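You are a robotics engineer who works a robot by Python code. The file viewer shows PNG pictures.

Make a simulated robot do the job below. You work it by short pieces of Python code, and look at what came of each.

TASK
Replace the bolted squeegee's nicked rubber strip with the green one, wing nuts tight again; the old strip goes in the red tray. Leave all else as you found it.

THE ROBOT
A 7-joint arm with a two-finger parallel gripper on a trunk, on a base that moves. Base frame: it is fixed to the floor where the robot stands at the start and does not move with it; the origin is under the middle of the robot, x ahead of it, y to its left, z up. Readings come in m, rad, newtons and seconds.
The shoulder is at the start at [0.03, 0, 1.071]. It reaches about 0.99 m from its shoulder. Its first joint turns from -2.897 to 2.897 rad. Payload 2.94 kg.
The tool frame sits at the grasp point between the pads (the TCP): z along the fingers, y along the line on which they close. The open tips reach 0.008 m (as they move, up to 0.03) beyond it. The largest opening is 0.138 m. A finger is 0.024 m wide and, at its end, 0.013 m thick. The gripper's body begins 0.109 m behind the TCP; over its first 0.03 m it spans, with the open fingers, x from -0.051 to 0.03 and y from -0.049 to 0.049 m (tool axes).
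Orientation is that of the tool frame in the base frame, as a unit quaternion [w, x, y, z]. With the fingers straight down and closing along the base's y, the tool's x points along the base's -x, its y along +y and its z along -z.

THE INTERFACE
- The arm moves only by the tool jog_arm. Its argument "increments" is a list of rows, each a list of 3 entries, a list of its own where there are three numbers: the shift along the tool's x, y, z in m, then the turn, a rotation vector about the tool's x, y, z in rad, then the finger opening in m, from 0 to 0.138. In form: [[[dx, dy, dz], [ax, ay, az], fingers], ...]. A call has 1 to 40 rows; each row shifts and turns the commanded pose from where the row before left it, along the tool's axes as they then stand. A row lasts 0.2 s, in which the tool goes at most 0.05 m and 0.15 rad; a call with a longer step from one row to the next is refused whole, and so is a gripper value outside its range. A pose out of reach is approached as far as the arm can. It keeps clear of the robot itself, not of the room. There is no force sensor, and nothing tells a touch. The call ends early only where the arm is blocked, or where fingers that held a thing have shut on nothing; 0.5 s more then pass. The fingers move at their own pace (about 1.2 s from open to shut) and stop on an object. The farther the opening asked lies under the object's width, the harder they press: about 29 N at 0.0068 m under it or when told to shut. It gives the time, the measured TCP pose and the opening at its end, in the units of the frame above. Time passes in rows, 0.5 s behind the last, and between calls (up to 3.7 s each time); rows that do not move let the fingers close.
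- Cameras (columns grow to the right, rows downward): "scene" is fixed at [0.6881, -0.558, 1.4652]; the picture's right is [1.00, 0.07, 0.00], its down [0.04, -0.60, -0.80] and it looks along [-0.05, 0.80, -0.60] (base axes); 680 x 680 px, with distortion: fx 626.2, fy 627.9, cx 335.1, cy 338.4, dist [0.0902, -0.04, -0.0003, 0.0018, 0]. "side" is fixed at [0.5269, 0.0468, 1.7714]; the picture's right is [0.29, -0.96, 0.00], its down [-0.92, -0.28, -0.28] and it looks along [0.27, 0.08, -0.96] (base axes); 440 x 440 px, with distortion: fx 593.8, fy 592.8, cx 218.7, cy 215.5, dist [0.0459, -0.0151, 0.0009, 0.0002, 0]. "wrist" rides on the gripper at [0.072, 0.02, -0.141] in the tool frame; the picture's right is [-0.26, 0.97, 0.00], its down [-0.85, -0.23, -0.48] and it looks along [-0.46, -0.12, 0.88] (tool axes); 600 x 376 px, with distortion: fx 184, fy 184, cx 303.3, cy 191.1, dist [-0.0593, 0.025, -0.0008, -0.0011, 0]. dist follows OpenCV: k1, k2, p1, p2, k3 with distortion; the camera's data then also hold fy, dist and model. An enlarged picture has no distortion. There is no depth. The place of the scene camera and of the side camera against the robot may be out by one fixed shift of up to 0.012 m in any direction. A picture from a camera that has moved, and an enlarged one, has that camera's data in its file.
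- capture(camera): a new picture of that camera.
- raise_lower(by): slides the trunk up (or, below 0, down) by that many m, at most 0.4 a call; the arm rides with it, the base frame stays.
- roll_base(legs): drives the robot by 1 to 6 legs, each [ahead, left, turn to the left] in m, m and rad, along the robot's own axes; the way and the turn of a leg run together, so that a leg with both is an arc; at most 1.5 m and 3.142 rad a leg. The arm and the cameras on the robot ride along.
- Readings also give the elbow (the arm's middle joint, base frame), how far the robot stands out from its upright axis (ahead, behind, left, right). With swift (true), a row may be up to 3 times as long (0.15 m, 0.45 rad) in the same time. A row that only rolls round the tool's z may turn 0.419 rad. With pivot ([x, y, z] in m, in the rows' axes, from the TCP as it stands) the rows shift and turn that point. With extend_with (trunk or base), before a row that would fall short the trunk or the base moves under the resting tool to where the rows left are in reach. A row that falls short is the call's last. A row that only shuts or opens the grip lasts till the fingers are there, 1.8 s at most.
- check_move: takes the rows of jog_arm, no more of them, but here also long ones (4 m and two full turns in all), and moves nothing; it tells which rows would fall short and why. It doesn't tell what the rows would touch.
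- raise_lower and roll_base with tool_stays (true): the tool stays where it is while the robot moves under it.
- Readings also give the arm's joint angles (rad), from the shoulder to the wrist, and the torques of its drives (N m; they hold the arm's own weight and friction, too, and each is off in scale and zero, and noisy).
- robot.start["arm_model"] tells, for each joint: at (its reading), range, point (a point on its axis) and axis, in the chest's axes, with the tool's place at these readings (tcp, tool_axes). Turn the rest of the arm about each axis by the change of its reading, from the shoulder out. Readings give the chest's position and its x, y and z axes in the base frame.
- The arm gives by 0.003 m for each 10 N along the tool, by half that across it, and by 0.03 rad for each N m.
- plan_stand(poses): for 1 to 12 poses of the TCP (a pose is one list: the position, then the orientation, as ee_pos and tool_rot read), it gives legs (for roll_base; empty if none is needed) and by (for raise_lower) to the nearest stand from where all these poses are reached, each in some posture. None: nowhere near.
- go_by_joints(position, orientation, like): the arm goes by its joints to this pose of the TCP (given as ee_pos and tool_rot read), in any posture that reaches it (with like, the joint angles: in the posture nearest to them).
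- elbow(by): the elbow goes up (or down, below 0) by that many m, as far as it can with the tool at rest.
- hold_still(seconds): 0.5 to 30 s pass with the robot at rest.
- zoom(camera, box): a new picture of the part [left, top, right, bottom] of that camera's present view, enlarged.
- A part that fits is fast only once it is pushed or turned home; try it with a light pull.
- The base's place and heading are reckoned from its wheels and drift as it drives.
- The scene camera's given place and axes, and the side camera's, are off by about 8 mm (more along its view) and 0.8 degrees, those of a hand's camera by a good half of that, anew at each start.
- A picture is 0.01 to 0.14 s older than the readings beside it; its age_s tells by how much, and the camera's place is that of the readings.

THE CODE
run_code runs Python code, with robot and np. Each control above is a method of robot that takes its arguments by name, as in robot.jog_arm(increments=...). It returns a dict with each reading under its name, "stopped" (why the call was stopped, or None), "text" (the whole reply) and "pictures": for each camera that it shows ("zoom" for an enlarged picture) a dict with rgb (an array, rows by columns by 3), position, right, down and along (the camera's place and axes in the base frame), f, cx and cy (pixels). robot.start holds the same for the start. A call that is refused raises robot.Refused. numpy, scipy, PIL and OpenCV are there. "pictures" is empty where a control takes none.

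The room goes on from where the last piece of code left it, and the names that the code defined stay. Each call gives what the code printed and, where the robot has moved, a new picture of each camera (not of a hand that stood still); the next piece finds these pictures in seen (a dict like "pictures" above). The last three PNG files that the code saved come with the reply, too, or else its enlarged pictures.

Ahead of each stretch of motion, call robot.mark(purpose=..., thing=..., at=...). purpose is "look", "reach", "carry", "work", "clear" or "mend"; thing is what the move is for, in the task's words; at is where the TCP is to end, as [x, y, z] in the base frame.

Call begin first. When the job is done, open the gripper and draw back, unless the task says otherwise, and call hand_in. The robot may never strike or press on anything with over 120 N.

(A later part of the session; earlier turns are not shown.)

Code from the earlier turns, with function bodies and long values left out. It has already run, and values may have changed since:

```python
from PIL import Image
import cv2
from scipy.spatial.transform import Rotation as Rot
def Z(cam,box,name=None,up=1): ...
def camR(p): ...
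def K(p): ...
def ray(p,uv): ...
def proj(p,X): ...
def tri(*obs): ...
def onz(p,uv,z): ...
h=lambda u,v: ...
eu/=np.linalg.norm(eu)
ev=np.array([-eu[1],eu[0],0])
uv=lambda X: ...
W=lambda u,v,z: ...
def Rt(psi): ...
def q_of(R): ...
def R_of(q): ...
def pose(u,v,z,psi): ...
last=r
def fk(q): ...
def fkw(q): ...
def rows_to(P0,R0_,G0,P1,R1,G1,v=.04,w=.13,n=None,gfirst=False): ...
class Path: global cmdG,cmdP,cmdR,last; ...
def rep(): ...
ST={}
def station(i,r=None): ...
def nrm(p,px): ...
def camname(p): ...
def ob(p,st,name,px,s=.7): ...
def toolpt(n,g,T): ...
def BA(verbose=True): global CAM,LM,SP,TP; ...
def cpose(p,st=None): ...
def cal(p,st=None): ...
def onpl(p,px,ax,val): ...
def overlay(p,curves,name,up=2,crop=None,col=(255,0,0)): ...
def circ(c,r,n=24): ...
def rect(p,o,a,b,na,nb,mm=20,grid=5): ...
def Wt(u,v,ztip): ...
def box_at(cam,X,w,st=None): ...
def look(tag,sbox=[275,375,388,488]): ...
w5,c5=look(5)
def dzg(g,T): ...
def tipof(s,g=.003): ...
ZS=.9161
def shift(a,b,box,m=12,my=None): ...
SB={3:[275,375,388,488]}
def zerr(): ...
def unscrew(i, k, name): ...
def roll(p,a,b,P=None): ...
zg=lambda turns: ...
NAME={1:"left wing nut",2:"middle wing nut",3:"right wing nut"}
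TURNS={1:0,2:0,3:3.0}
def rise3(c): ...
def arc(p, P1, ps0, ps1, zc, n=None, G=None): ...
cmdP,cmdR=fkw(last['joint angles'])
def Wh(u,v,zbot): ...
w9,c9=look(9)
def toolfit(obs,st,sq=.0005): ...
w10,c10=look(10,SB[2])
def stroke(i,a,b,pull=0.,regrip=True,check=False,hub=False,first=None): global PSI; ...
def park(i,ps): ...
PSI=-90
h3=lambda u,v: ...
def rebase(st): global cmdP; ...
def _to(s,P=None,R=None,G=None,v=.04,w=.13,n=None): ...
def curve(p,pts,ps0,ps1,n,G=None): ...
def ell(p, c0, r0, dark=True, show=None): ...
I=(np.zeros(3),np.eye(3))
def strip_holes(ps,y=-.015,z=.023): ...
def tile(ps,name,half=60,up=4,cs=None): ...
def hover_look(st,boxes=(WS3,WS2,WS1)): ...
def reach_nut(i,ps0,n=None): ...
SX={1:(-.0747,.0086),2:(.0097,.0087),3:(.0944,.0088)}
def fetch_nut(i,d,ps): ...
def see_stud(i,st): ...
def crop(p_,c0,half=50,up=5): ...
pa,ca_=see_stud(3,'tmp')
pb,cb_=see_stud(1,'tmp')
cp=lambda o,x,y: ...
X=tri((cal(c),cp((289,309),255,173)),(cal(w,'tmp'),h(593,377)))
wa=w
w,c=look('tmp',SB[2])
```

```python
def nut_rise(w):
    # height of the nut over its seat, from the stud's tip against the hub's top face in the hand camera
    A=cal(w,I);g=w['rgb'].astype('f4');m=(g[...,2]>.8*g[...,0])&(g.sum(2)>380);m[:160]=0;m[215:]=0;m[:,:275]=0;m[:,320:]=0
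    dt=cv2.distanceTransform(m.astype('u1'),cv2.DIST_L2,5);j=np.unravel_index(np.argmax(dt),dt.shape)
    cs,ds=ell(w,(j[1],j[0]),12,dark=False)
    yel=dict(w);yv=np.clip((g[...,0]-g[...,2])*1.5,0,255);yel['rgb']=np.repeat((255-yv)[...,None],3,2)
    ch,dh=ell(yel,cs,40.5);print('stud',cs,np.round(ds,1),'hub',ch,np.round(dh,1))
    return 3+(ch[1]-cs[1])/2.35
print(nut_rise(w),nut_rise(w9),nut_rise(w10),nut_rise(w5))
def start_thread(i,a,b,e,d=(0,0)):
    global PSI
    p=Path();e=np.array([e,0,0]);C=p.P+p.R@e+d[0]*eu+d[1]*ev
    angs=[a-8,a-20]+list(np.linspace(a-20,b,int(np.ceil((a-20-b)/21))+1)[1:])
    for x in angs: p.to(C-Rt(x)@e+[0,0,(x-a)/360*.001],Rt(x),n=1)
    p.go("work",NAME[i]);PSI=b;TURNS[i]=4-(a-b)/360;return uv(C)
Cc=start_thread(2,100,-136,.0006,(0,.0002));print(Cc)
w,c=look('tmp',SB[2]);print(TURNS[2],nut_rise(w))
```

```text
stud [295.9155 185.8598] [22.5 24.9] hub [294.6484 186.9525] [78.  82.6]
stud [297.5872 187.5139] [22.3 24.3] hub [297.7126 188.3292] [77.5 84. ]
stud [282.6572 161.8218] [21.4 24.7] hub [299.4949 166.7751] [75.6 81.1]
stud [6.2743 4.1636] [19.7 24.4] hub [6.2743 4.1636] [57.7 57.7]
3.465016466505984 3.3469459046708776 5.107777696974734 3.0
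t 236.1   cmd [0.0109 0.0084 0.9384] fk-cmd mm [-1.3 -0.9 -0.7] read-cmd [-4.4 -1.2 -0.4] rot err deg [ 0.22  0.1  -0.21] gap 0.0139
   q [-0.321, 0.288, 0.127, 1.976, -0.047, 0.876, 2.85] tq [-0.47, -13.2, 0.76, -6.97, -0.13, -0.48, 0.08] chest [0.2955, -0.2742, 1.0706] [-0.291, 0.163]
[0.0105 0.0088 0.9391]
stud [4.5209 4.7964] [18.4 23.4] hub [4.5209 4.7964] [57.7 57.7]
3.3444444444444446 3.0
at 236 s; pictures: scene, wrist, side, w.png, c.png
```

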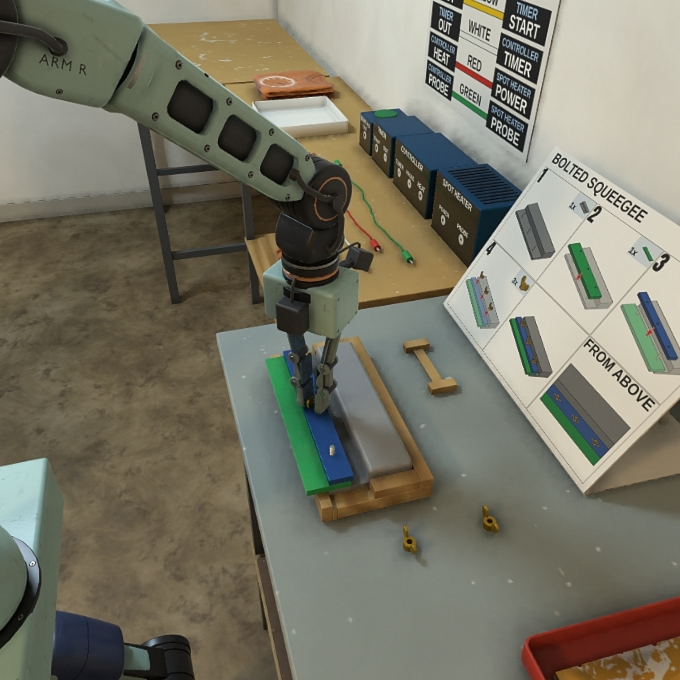

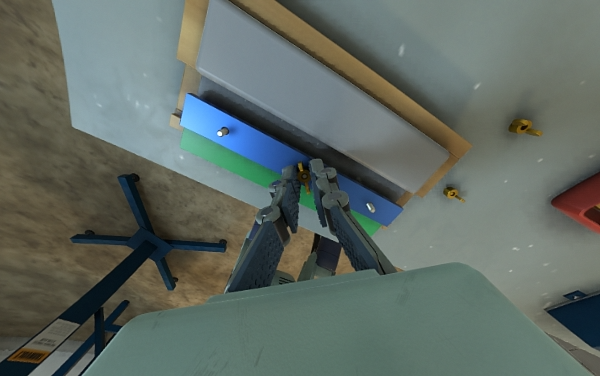

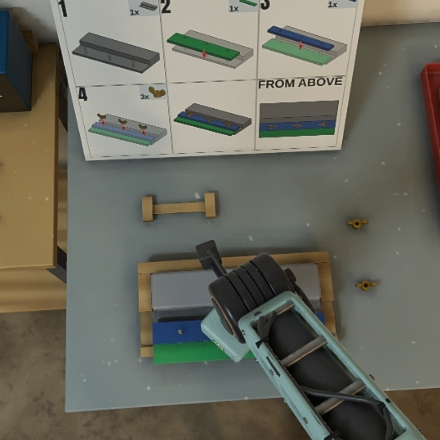

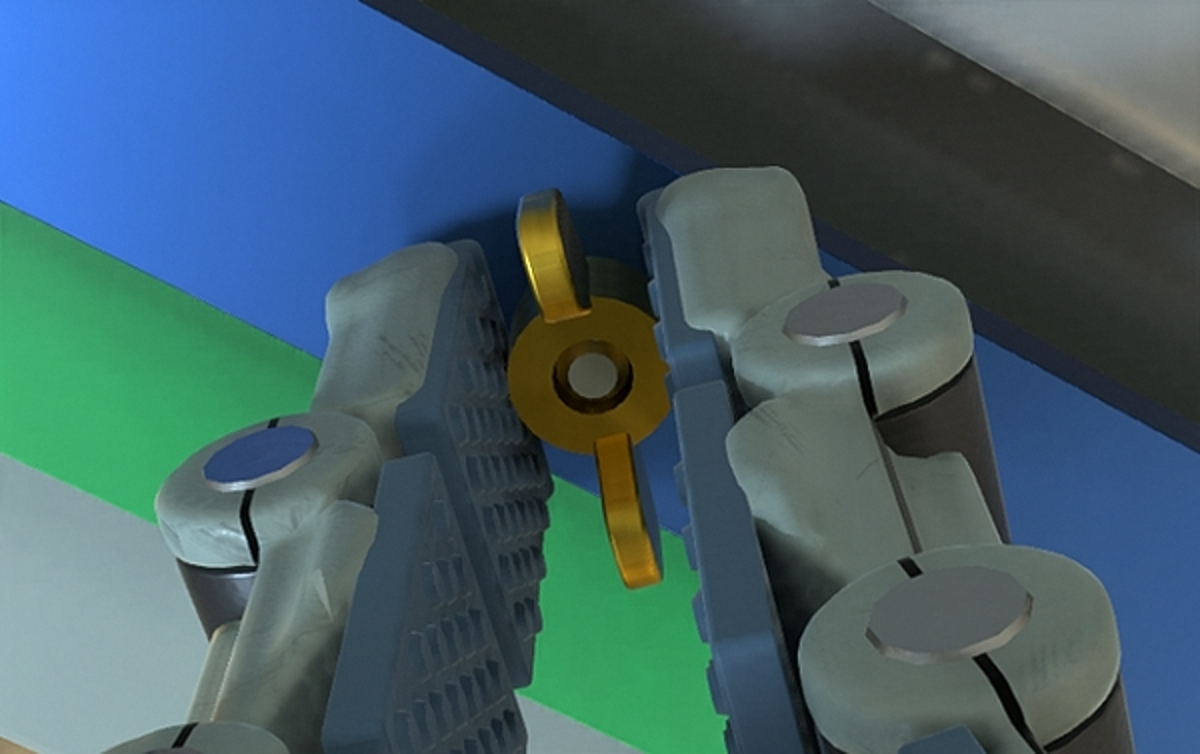

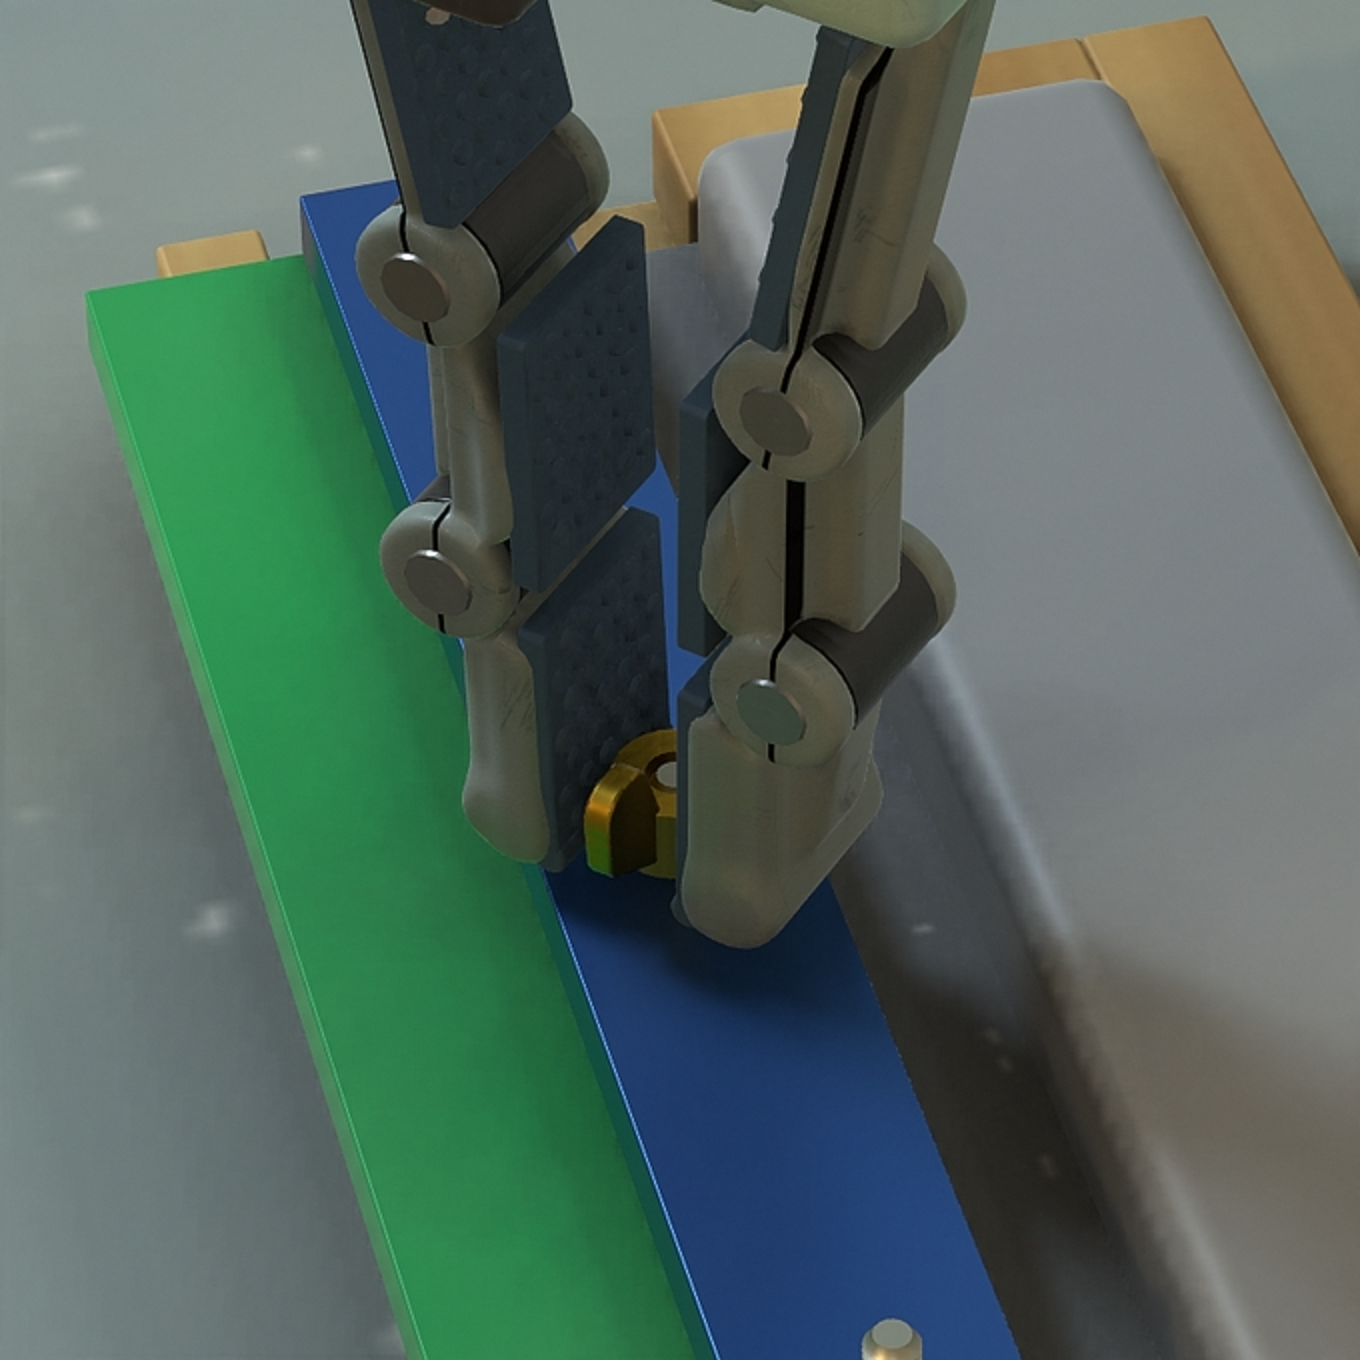

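```python
OFF=np.array([.0007,.0001,.0013])
def down_stroke(i,a,b):
    global PSI
    push=((a-PSI+90)%180-90)/360;t0=TURNS[i]+push;t1=t0+(b-a)/360
    p=Path().to(G=.042);roll(p,PSI,a,Wt(*SX[i],zg(t1)+(t0-t1)*.001))
    p.to(G=0);roll(p,a,b,p.P+[0,0,(t1-t0)*.001])
    r=robot.check_move(increments=p.rows);assert 'every row' in r['text'],r['text']
    p.go("work",NAME[i]);PSI=b;TURNS[i]=t1;print('turns left',t1)
    assert not last['stopped'] and .002<last['finger_gap']<.0045 and abs(last['joint torques'][6])<.2
cs_=[]
for _ in range(3):
    down_stroke(2,202,-136);w,c=look('tmp',SB[2]);cs_.append(c)
for c_ in cs_[1:]: print(shift(cs_[0]['rgb'],c_['rgb'],(288,405,312,448)),shift(cs_[0]['rgb'],c_['rgb'],(30,130,90,190)))
```

```text
t 244.4   cmd [0.0104 0.0088 0.9461] fk-cmd mm [-0.5  1.1 -0.9] read-cmd [-4.3 -1.4 -1.3] rot err deg [ 0.01  0.22 -0.2 ] gap 0.0031
   q [-0.284, 0.284, 0.164, 1.958, -0.054, 0.902, 2.852] tq [-0.47, -13.25, 0.44, -6.89, -0.23, -0.51, 0.04] chest [0.2955, -0.2742, 1.0705] [-0.291, 0.163]
turns left 2.344444444444445
t 252.7   cmd [0.0104 0.0088 0.9452] fk-cmd mm [-0.8  0.1 -0.9] read-cmd [-4.  -0.5 -1.6] rot err deg [-0.12  0.2  -0.06] gap 0.0031
   q [-0.305, 0.284, 0.141, 1.96, -0.045, 0.901, 2.843] tq [-0.77, -12.83, 0.7, -7.12, -0.01, -0.25, 0.05] chest [0.2955, -0.2742, 1.0703] [-0.291, 0.163]
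turns left 1.3444444444444452
t 261.0   cmd [0.0104 0.0088 0.9452] fk-cmd mm [-2.   1.3  0.2] read-cmd [-5.6 -0.4  0.2] rot err deg [ 0.22  0.22 -0.28] gap 0.0031
   q [-0.3, 0.283, 0.15, 1.958, -0.051, 0.899, 2.854] tq [-0.45, -12.38, 0.67, -5.57, 0.01, 0.74, 0.05] chest [0.2957, -0.2739, 1.0698] [-0.291, 0.163]
turns left 0.3444444444444452
(array([0.25, 4.  ]), 0.99) (array([0. , 0.5]), 1.0)
(array([3. , 5.5]), 0.98) (array([ 3.75, -1.5 ]), 0.99)
at 261 s; pictures: scene, wrist, side, w.png, c.png
```

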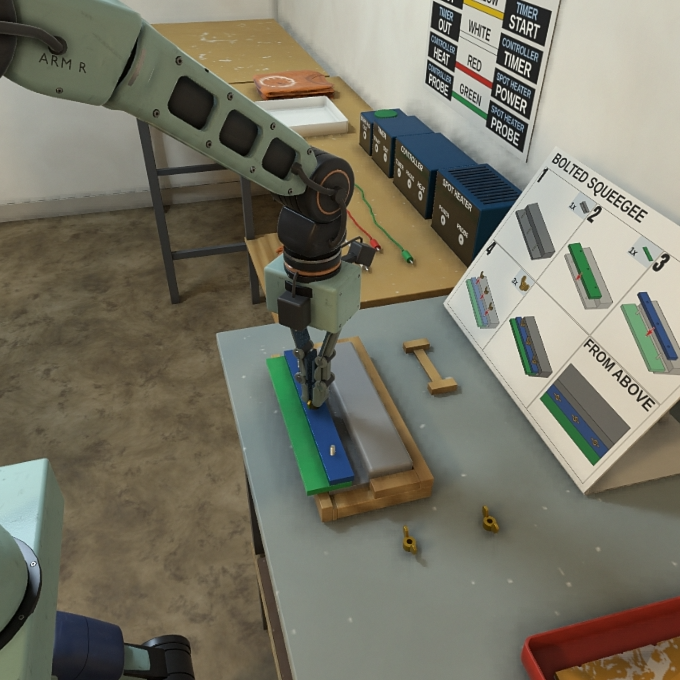

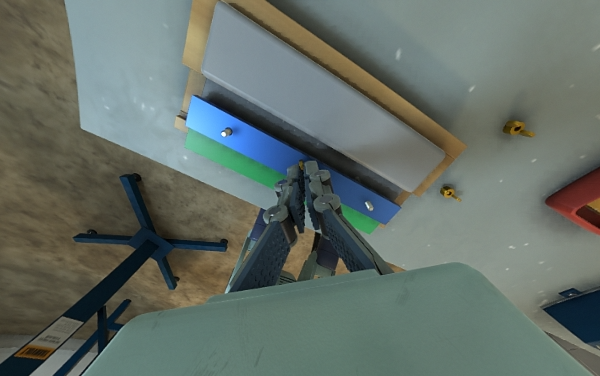

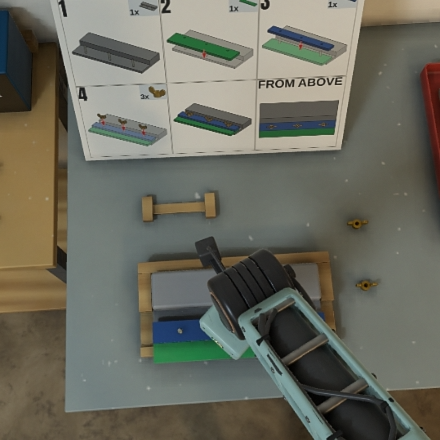

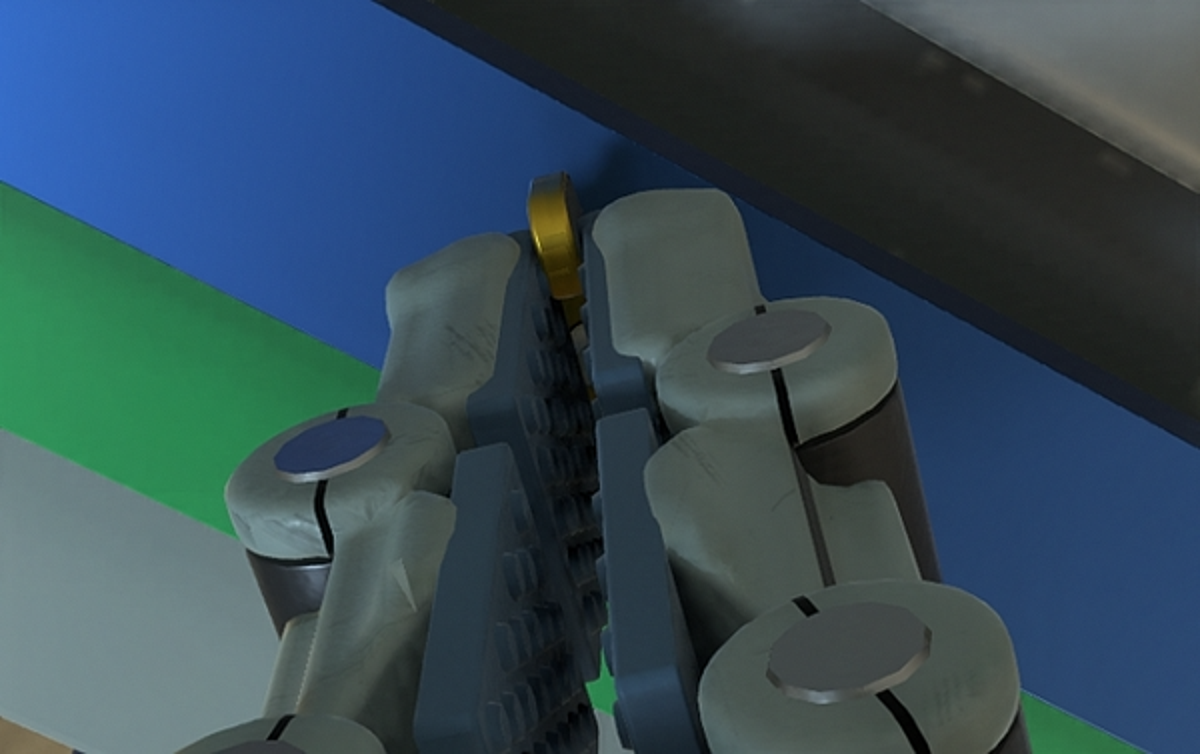

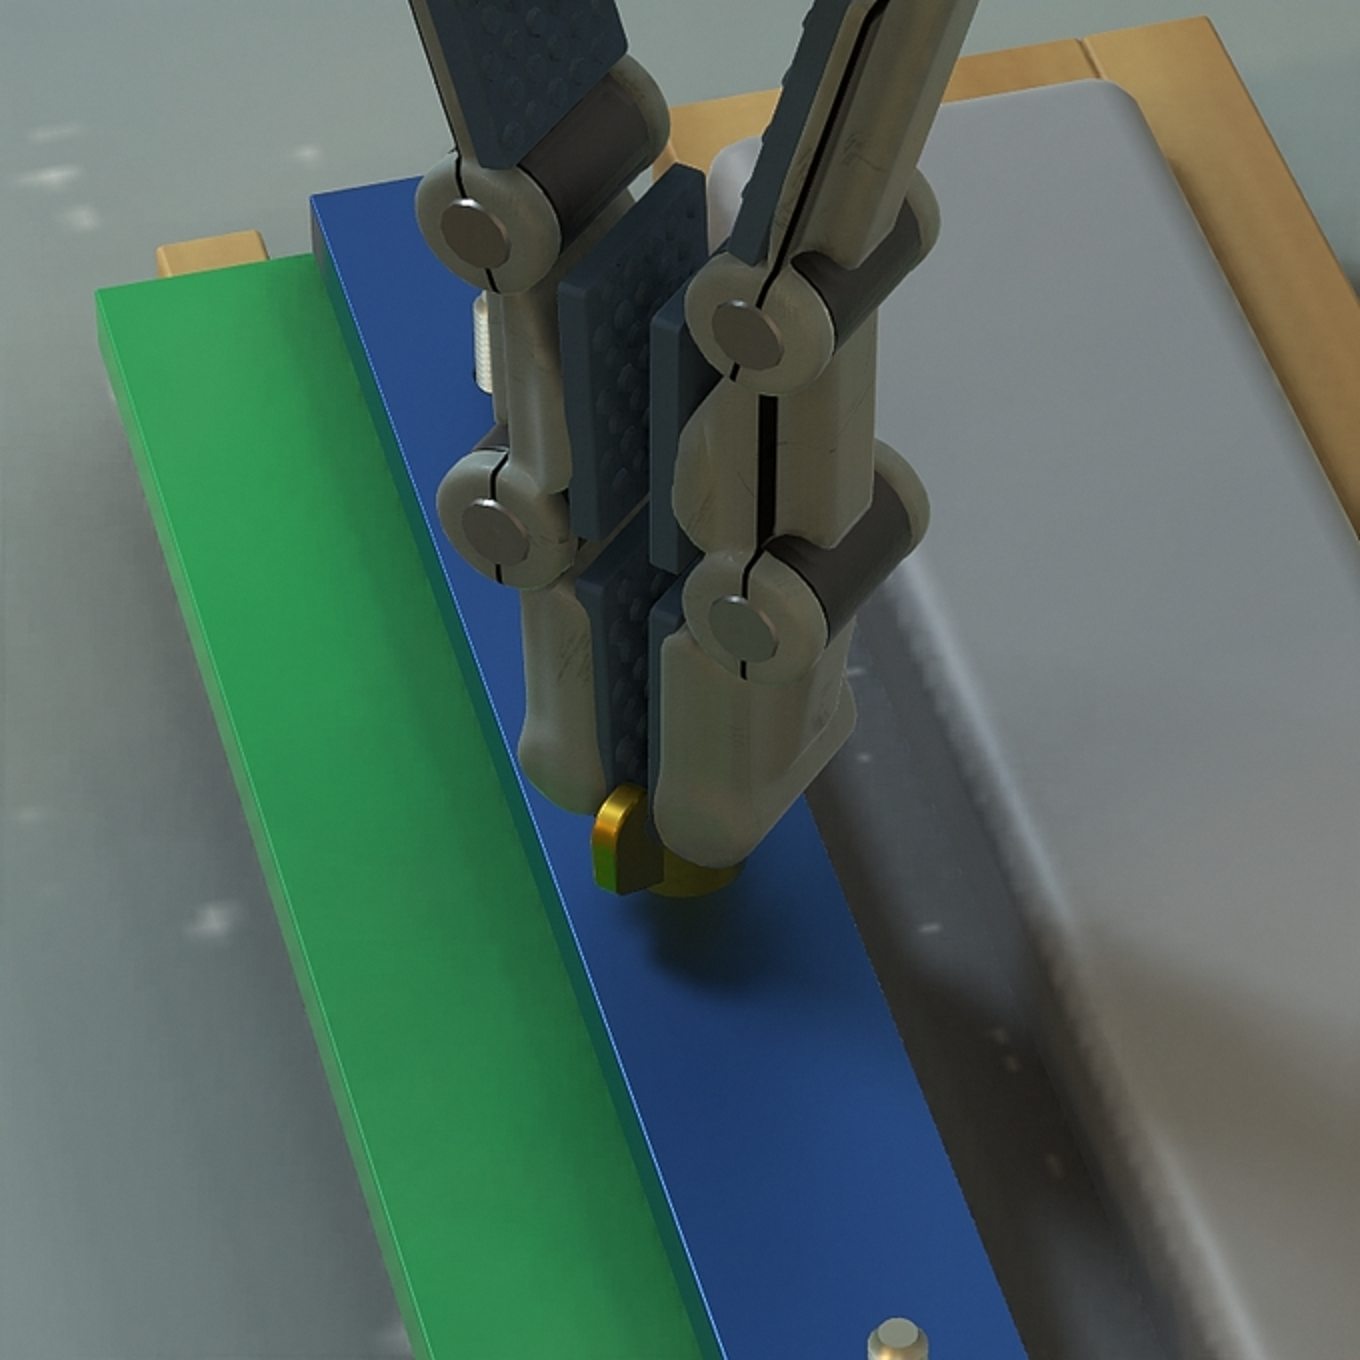

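```python
def yawerr():
    R=fkw(last['joint angles'])[1];return np.degrees(Rot.from_matrix(R@cmdR.T).as_rotvec()[2])
def last_stroke(i,a,b):
    global PSI
    p=Path().to(G=.042);roll(p,PSI,a,Wt(*SX[i],ZS+.0006));p.wait(1).to(G=0)
    roll(p,a,b+8,p.P+[0,0,(b-a)/360*.001]);p.to(R=Rt(b),n=1).go("work",NAME[i]);TURNS[i]+=(b-a)/360;PSI=b
def nudge(i,d):
    global PSI
    Path().to(R=Rt(PSI-d),n=max(1,int(np.ceil(d/5)))).go("work",NAME[i]);PSI-=d;TURNS[i]-=d/360
    print('   psi',PSI,'left deg',round(TURNS[i]*360,1),'torque',last['joint torques'][6],'yaw lag',round(yawerr(),2),'gap',last['finger_gap'])
last_stroke(2,44,-55)
while abs(last['joint torques'][6])<.2 and PSI>-100 and last['finger_gap']<.004 and not last['stopped']: nudge(2,10 if PSI>-75 else 5)
w,c=look('tmp',SB[2])
```

```text
t 265.8   cmd [0.0104 0.0088 0.945 ] fk-cmd mm [-1.4 -0.1 -0.1] read-cmd [-4.7 -1.5 -1.4] rot err deg [0.17 0.03 0.12] gap 0.0031
   q [-0.077, 0.3, 0.412, 1.962, -0.152, 0.906, 1.524] tq [0.0, -12.24, 1.9, -6.62, 0.12, -0.34, 0.03] chest [0.2955, -0.2742, 1.0699] [-0.291, 0.163]
t 266.6   cmd [0.0104 0.0088 0.945 ] fk-cmd mm [-1.2  0.7 -0.3] read-cmd [-4.8 -1.5 -1.5] rot err deg [0.3  0.04 0.05] gap 0.0031
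   q [-0.106, 0.297, 0.377, 1.962, -0.14, 0.902, 1.688] tq [-1.01, -12.84, 1.49, -6.73, 0.22, -0.28, 0.12] chest [0.2956, -0.2742, 1.0699] [-0.291, 0.163]
   psi -65 left deg 15.0 torque 0.12 yaw lag 0.05 gap 0.0031
t 267.3   cmd [0.0104 0.0088 0.945 ] fk-cmd mm [-1.8  0.4 -0.1] read-cmd [-4.8 -1.3 -1.5] rot err deg [ 0.02 -0.06  0.31] gap 0.0031
   q [-0.136, 0.297, 0.344, 1.957, -0.127, 0.908, 1.848] tq [-0.76, -12.81, 1.41, -6.85, 0.11, -0.4, 0.12] chest [0.2956, -0.2742, 1.0699] [-0.291, 0.163]
   psi -75 left deg 5.0 torque 0.12 yaw lag 0.31 gap 0.0031
t 267.9   cmd [0.0104 0.0088 0.945 ] fk-cmd mm [-1.3  0.6 -0.2] read-cmd [-4.9 -1.2 -1.5] rot err deg [ 0.06 -0.04  0.07] gap 0.0031
   q [-0.15, 0.295, 0.326, 1.958, -0.12, 0.906, 1.932] tq [-0.36, -12.78, 0.9, -6.76, -0.06, -0.15, 0.15] chest [0.2955, -0.2741, 1.0699] [-0.291, 0.163]
   psi -80 left deg 0.0 torque 0.15 yaw lag 0.07 gap 0.0031
t 268.4   cmd [0.0104 0.0088 0.945 ] fk-cmd mm [-2.6  0.6  0.1] read-cmd [-4.9 -1.2 -1.5] rot err deg [ 0.2  -0.02  0.4 ] gap 0.0031
   q [-0.166, 0.293, 0.311, 1.958, -0.115, 0.904, 2.012] tq [-0.99, -12.71, 1.23, -6.56, 0.11, -0.22, 0.16] chest [0.2956, -0.2742, 1.0699] [-0.291, 0.163]
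   psi -85 left deg -5.0 torque 0.16 yaw lag 0.4 gap 0.0031
t 268.9   cmd [0.0104 0.0088 0.945 ] fk-cmd mm [-1.7  1.   0.4] read-cmd [-4.9 -1.2 -1.5] rot err deg [ 0.25 -0.09  0.4 ] gap 0.0031
   q [-0.18, 0.291, 0.293, 1.958, -0.11, 0.904, 2.093] tq [-0.23, -12.61, 1.11, -6.7, 0.21, -0.23, 0.14] chest [0.2955, -0.2742, 1.0699] [-0.291, 0.163]
   psi -90 left deg -10.0 torque 0.14 yaw lag 0.4 gap 0.0031
t 269.5   cmd [0.0104 0.0088 0.945 ] fk-cmd mm [-2.   0.6 -0.1] read-cmd [-4.8 -1.1 -1.5] rot err deg [ 0.18 -0.14  0.51] gap 0.0031
   q [-0.194, 0.291, 0.278, 1.958, -0.105, 0.904, 2.175] tq [-0.8, -12.54, 1.0, -6.62, 0.22, -0.21, 0.26] chest [0.2956, -0.2742, 1.0699] [-0.291, 0.163]
   psi -95 left deg -15.0 torque 0.26 yaw lag 0.51 gap 0.0031
at 269 s; pictures: scene, wrist, side, w.png, c.png
```

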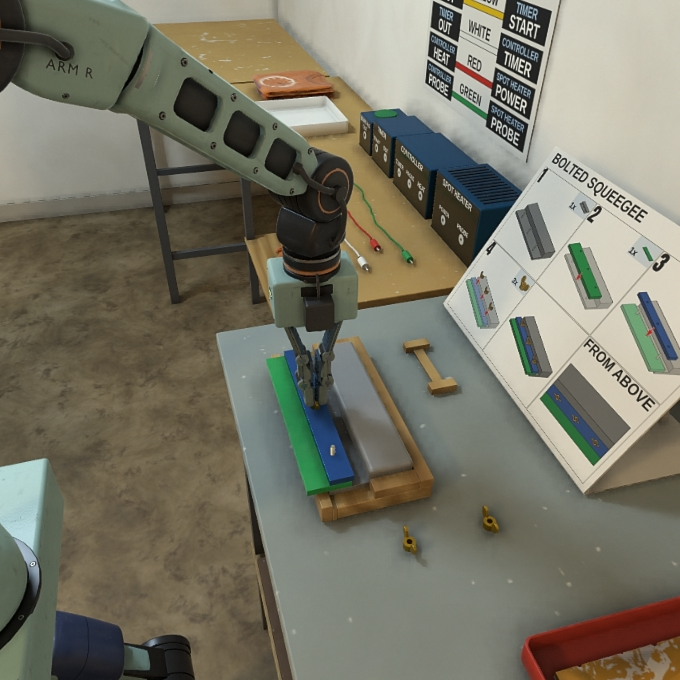

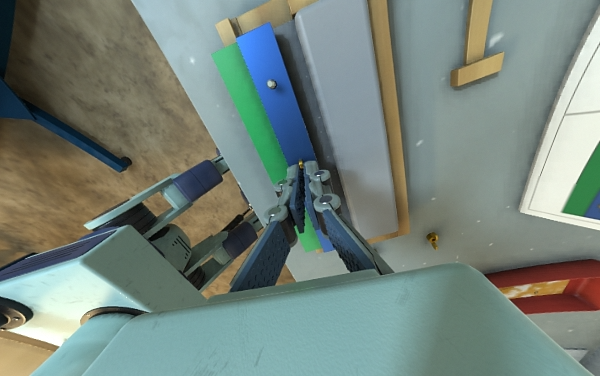

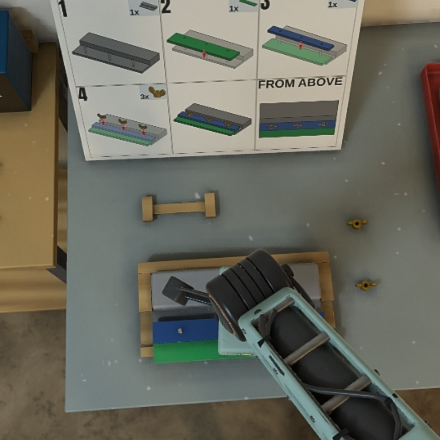

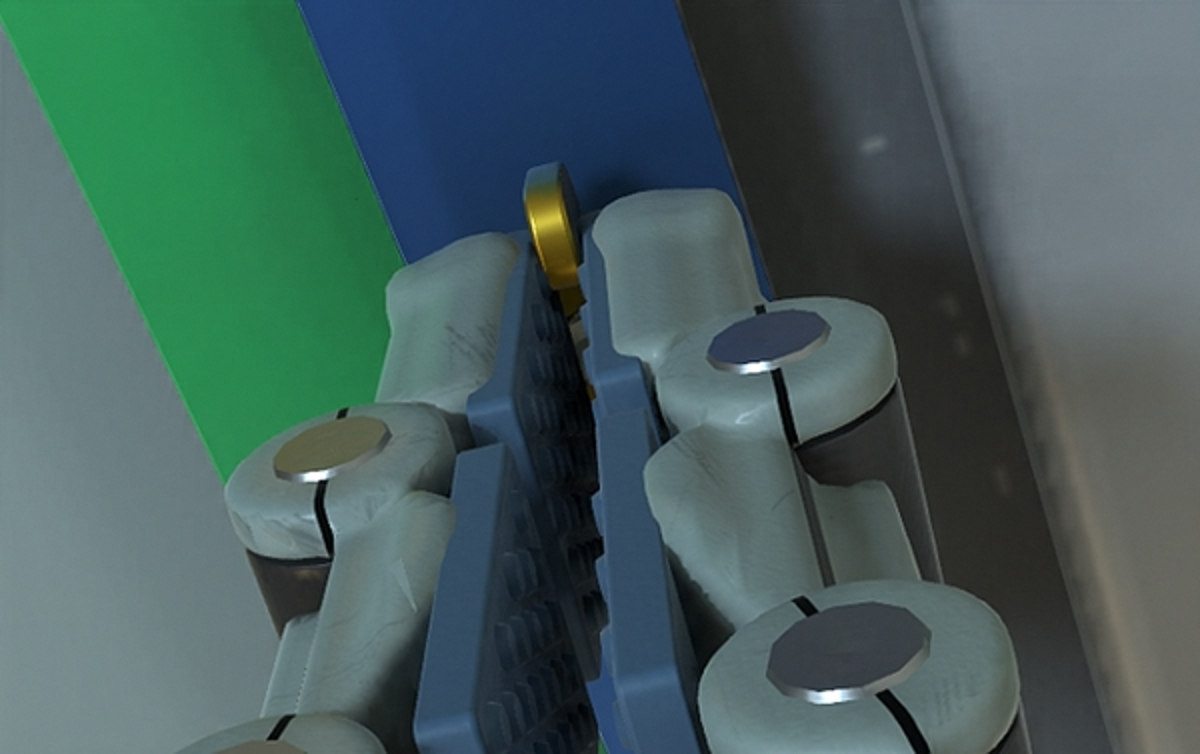

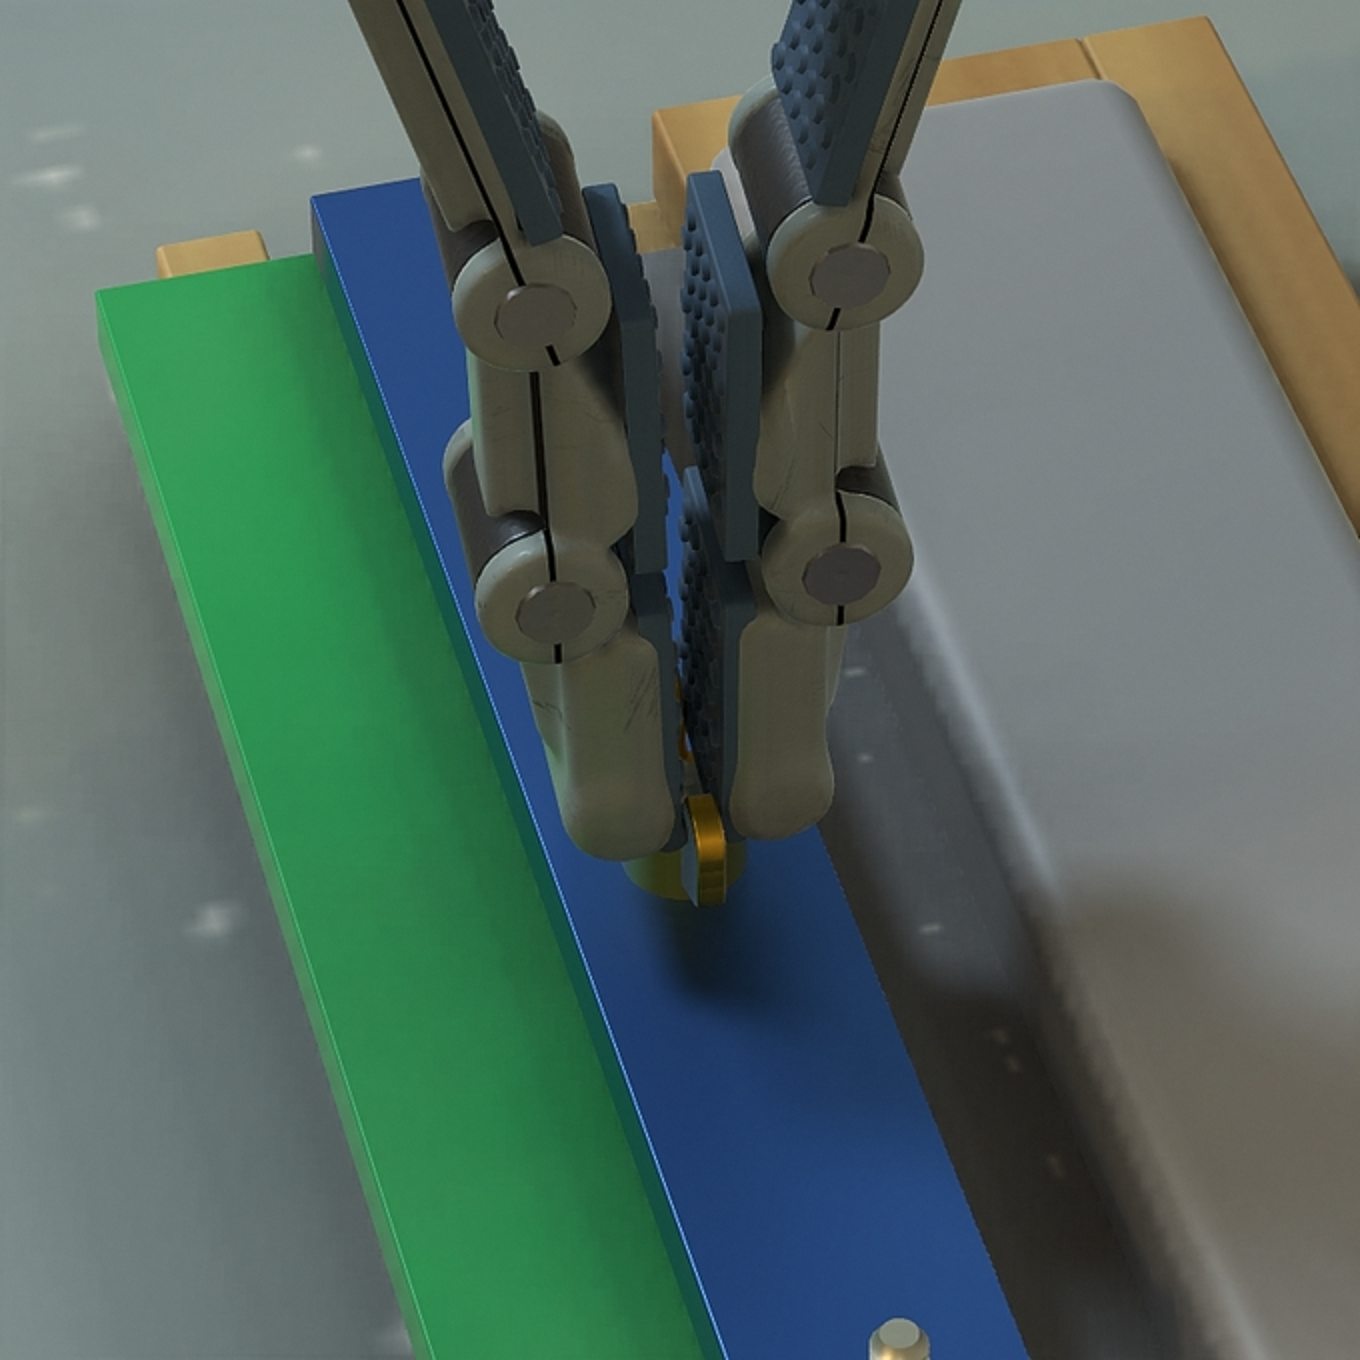

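```python
while abs(last['joint torques'][6])<.45 and PSI>-107 and last['finger_gap']<.0037 and not last['stopped']: nudge(2,3)
c_prev=c;w,c=look('tmp',SB[2]);print('wing',shift(c_prev['rgb'],c['rgb'],(342,405,366,456)),'strip',shift(c_prev['rgb'],c['rgb'],(30,135,80,190)),'cradle',shift(c10['rgb'],c['rgb'],(72,108,140,130),5))
```

```text
t 270.0   cmd [0.0104 0.0088 0.945 ] fk-cmd mm [-2.   0.1 -0.5] read-cmd [-4.8 -1.1 -1.5] rot err deg [ 0.13 -0.04  0.74] gap 0.0031
   q [-0.201, 0.29, 0.269, 1.96, -0.099, 0.902, 2.218] tq [-0.77, -12.8, 1.09, -6.49, 0.28, -0.27, 0.26] chest [0.2955, -0.2742, 1.0699] [-0.291, 0.163]
   psi -98 left deg -18.0 torque 0.26 yaw lag 0.74 gap 0.0031
t 270.5   cmd [0.0104 0.0088 0.945 ] fk-cmd mm [-1.2  0.3 -0.8] read-cmd [-4.8 -1.1 -1.5] rot err deg [ 0.1  -0.1   0.28] gap 0.0031
   q [-0.209, 0.29, 0.258, 1.96, -0.096, 0.902, 2.274] tq [0.28, -12.74, 0.76, -6.48, 0.34, -0.36, 0.18] chest [0.2955, -0.2742, 1.0699] [-0.291, 0.163]
   psi -101 left deg -21.0 torque 0.18 yaw lag 0.28 gap 0.0031
t 271.0   cmd [0.0104 0.0088 0.945 ] fk-cmd mm [-1.7  0.5  0. ] read-cmd [-4.8 -1.  -1.5] rot err deg [-0.09 -0.08  0.75] gap 0.0033
   q [-0.216, 0.291, 0.25, 1.955, -0.091, 0.908, 2.314] tq [-0.47, -12.87, 0.85, -6.75, 0.12, -0.3, 0.31] chest [0.2955, -0.2742, 1.0699] [-0.291, 0.163]
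   psi -104 left deg -24.0 torque 0.31 yaw lag 0.75 gap 0.0033
t 271.6   cmd [0.0104 0.0088 0.945 ] fk-cmd mm [-1.5  0.2 -0.7] read-cmd [-4.8 -1.  -1.5] rot err deg [-0.03 -0.05  0.61] gap 0.0033
   q [-0.225, 0.29, 0.239, 1.958, -0.087, 0.904, 2.365] tq [0.5, -12.71, 0.29, -5.96, 0.16, -0.02, 0.27] chest [0.2955, -0.274, 1.0699] [-0.291, 0.163]
   psi -107 left deg -27.0 torque 0.27 yaw lag 0.61 gap 0.0033
wing (array([-12. ,   1.5]), 0.72) strip (array([0., 0.]), 1.0) cradle (array([0., 0.]), 0.99)
at 272 s; pictures: scene, wrist, side, w.png, c.png
```

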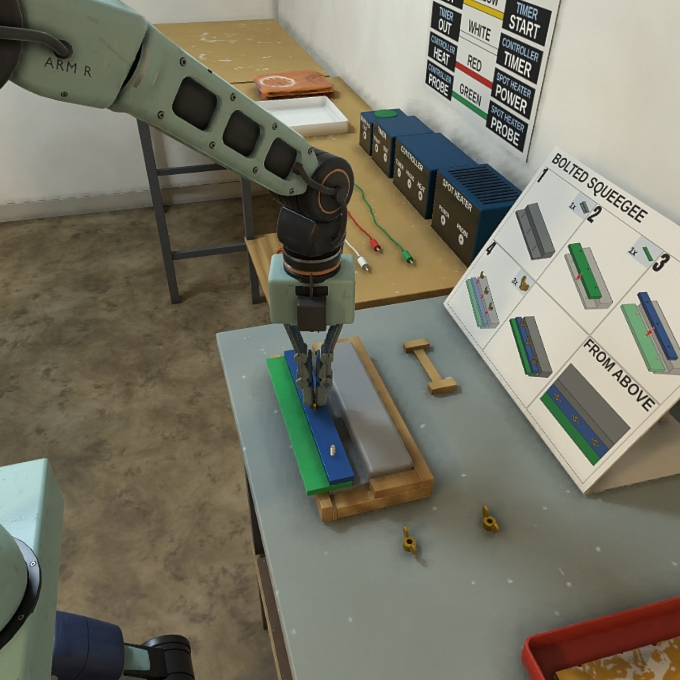

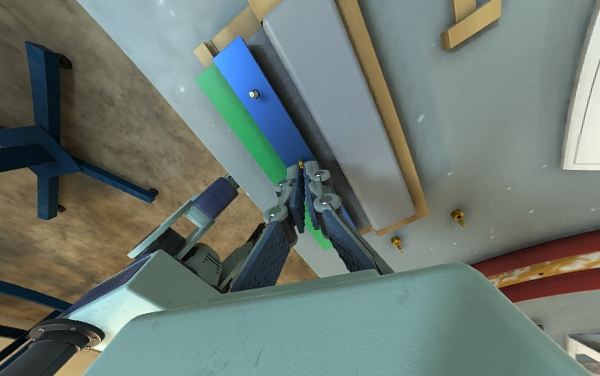

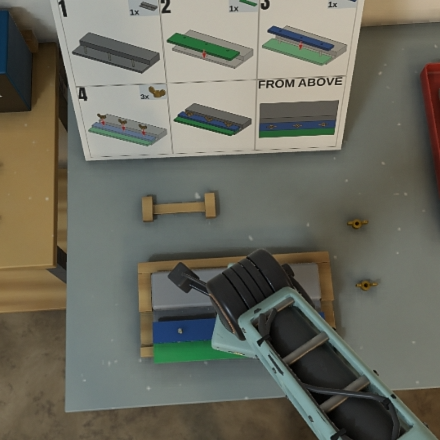

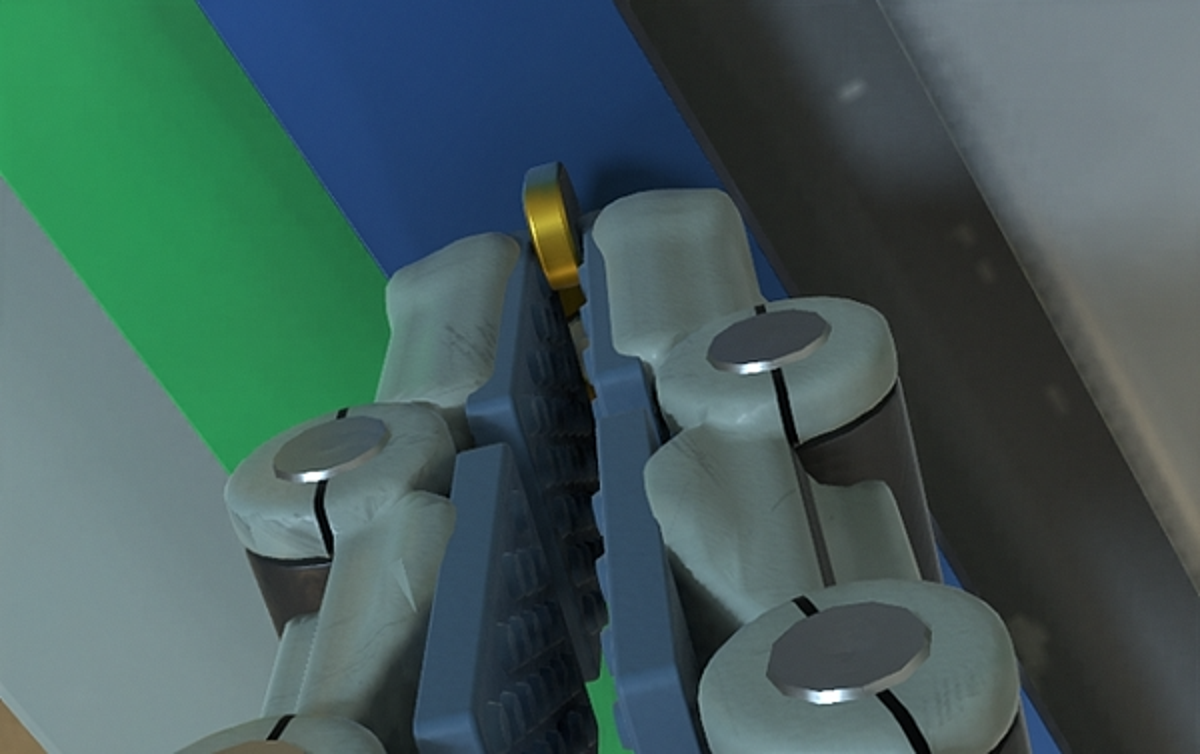

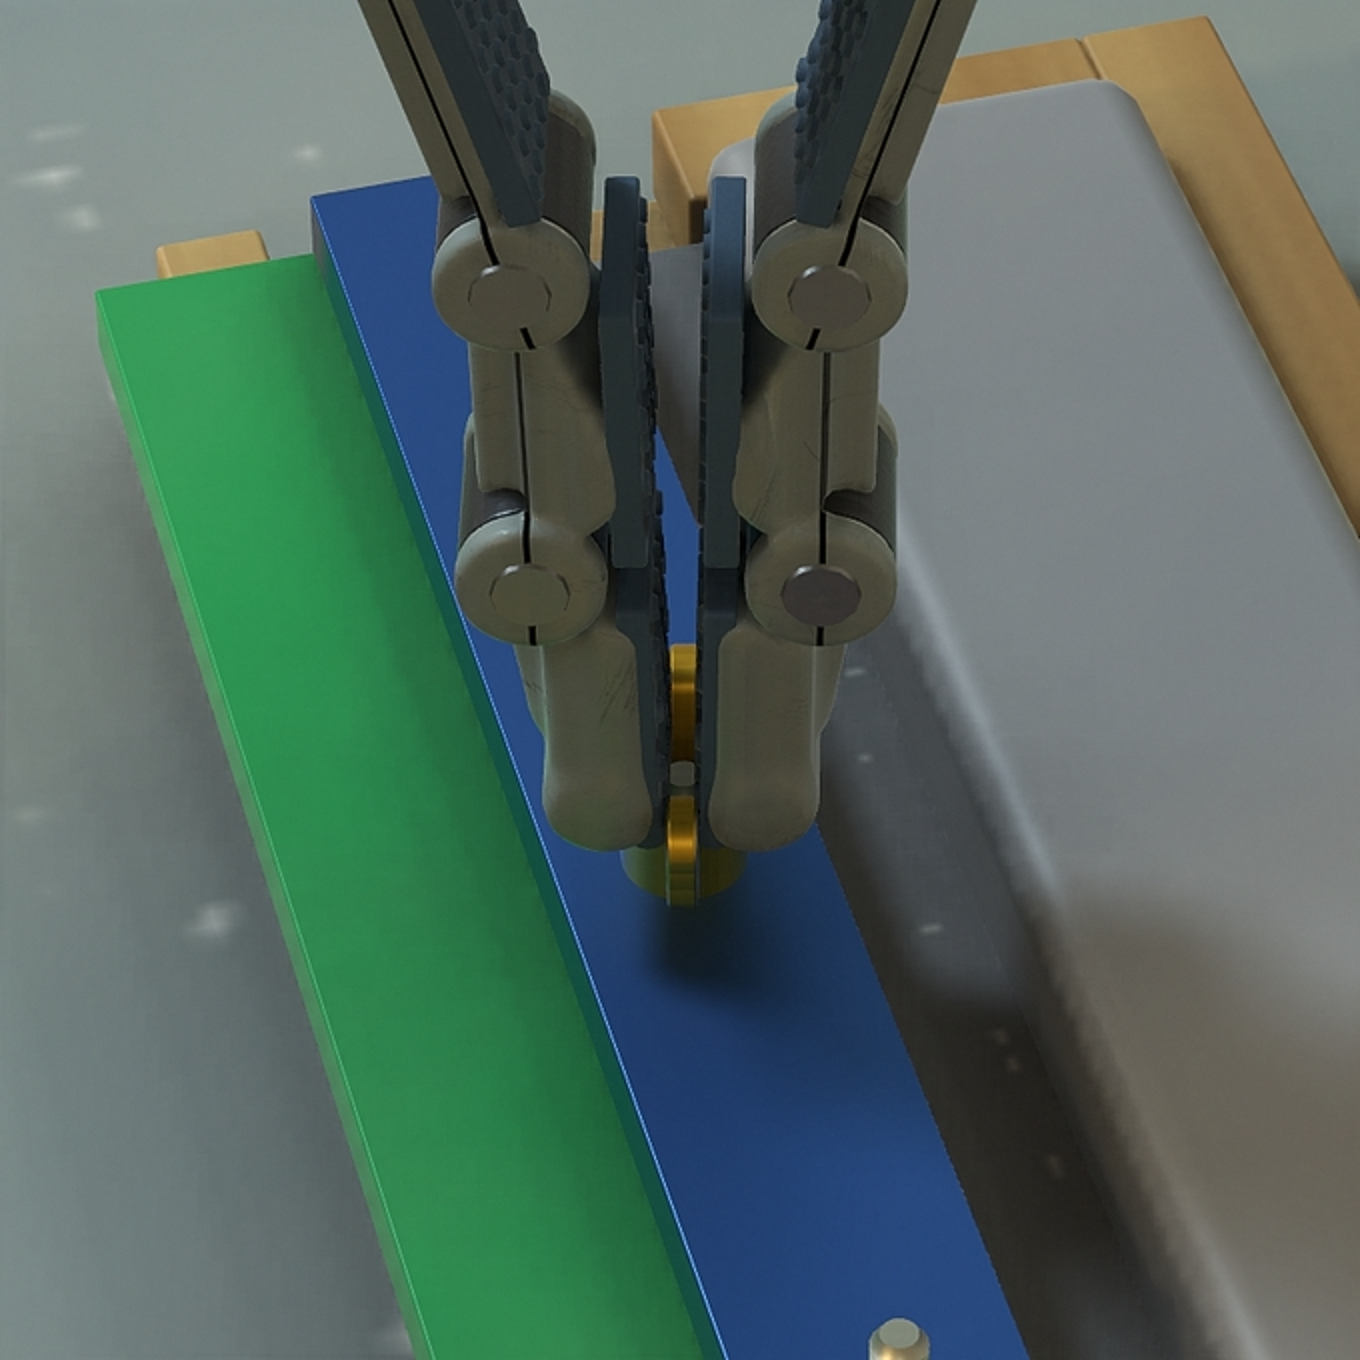

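```python
while abs(last['joint torques'][6])<.48 and PSI>-138 and last['finger_gap']<.0038 and not last['stopped']: nudge(2,4)
c_prev=c;w,c=look('tmp',SB[2]);print('strip',shift(c_prev['rgb'],c['rgb'],(30,135,80,190)),'cradle',shift(c10['rgb'],c['rgb'],(72,108,140,130),5))
```

```text
t 272.1   cmd [0.0104 0.0088 0.945 ] fk-cmd mm [-1.3  1.  -0.2] read-cmd [-4.8 -1.  -1.5] rot err deg [ 0.16 -0.08  0.53] gap 0.0033
   q [-0.237, 0.288, 0.225, 1.958, -0.084, 0.902, 2.433] tq [0.38, -12.75, 0.27, -5.91, 0.12, 0.15, 0.42] chest [0.2955, -0.274, 1.0699] [-0.291, 0.163]
   psi -111 left deg -31.0 torque 0.42 yaw lag 0.53 gap 0.0033
t 272.6   cmd [0.0104 0.0088 0.945 ] fk-cmd mm [-1.3  0.4 -0.3] read-cmd [-4.8 -1.  -1.5] rot err deg [ 0.18 -0.1   0.58] gap 0.0033
   q [-0.248, 0.286, 0.213, 1.96, -0.08, 0.901, 2.499] tq [0.03, -12.37, 0.12, -6.24, 0.01, 0.38, 0.45] chest [0.2956, -0.274, 1.0699] [-0.291, 0.163]
   psi -115 left deg -35.0 torque 0.45 yaw lag 0.58 gap 0.0033
t 273.1   cmd [0.0104 0.0088 0.945 ] fk-cmd mm [-1.3  0.1 -0.8] read-cmd [-4.7 -1.2 -1.5] rot err deg [-0.1  -0.03  0.71] gap 0.0033
   q [-0.257, 0.288, 0.201, 1.958, -0.072, 0.904, 2.559] tq [0.2, -12.57, -0.14, -5.7, 0.04, 0.23, 0.5] chest [0.2955, -0.2741, 1.0699] [-0.291, 0.163]
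   psi -119 left deg -39.0 torque 0.5 yaw lag 0.71 gap 0.0033
strip (array([0., 0.]), 1.0) cradle (array([0., 0.]), 0.99)
at 273 s; pictures: scene, wrist, side, w.png, c.png
```

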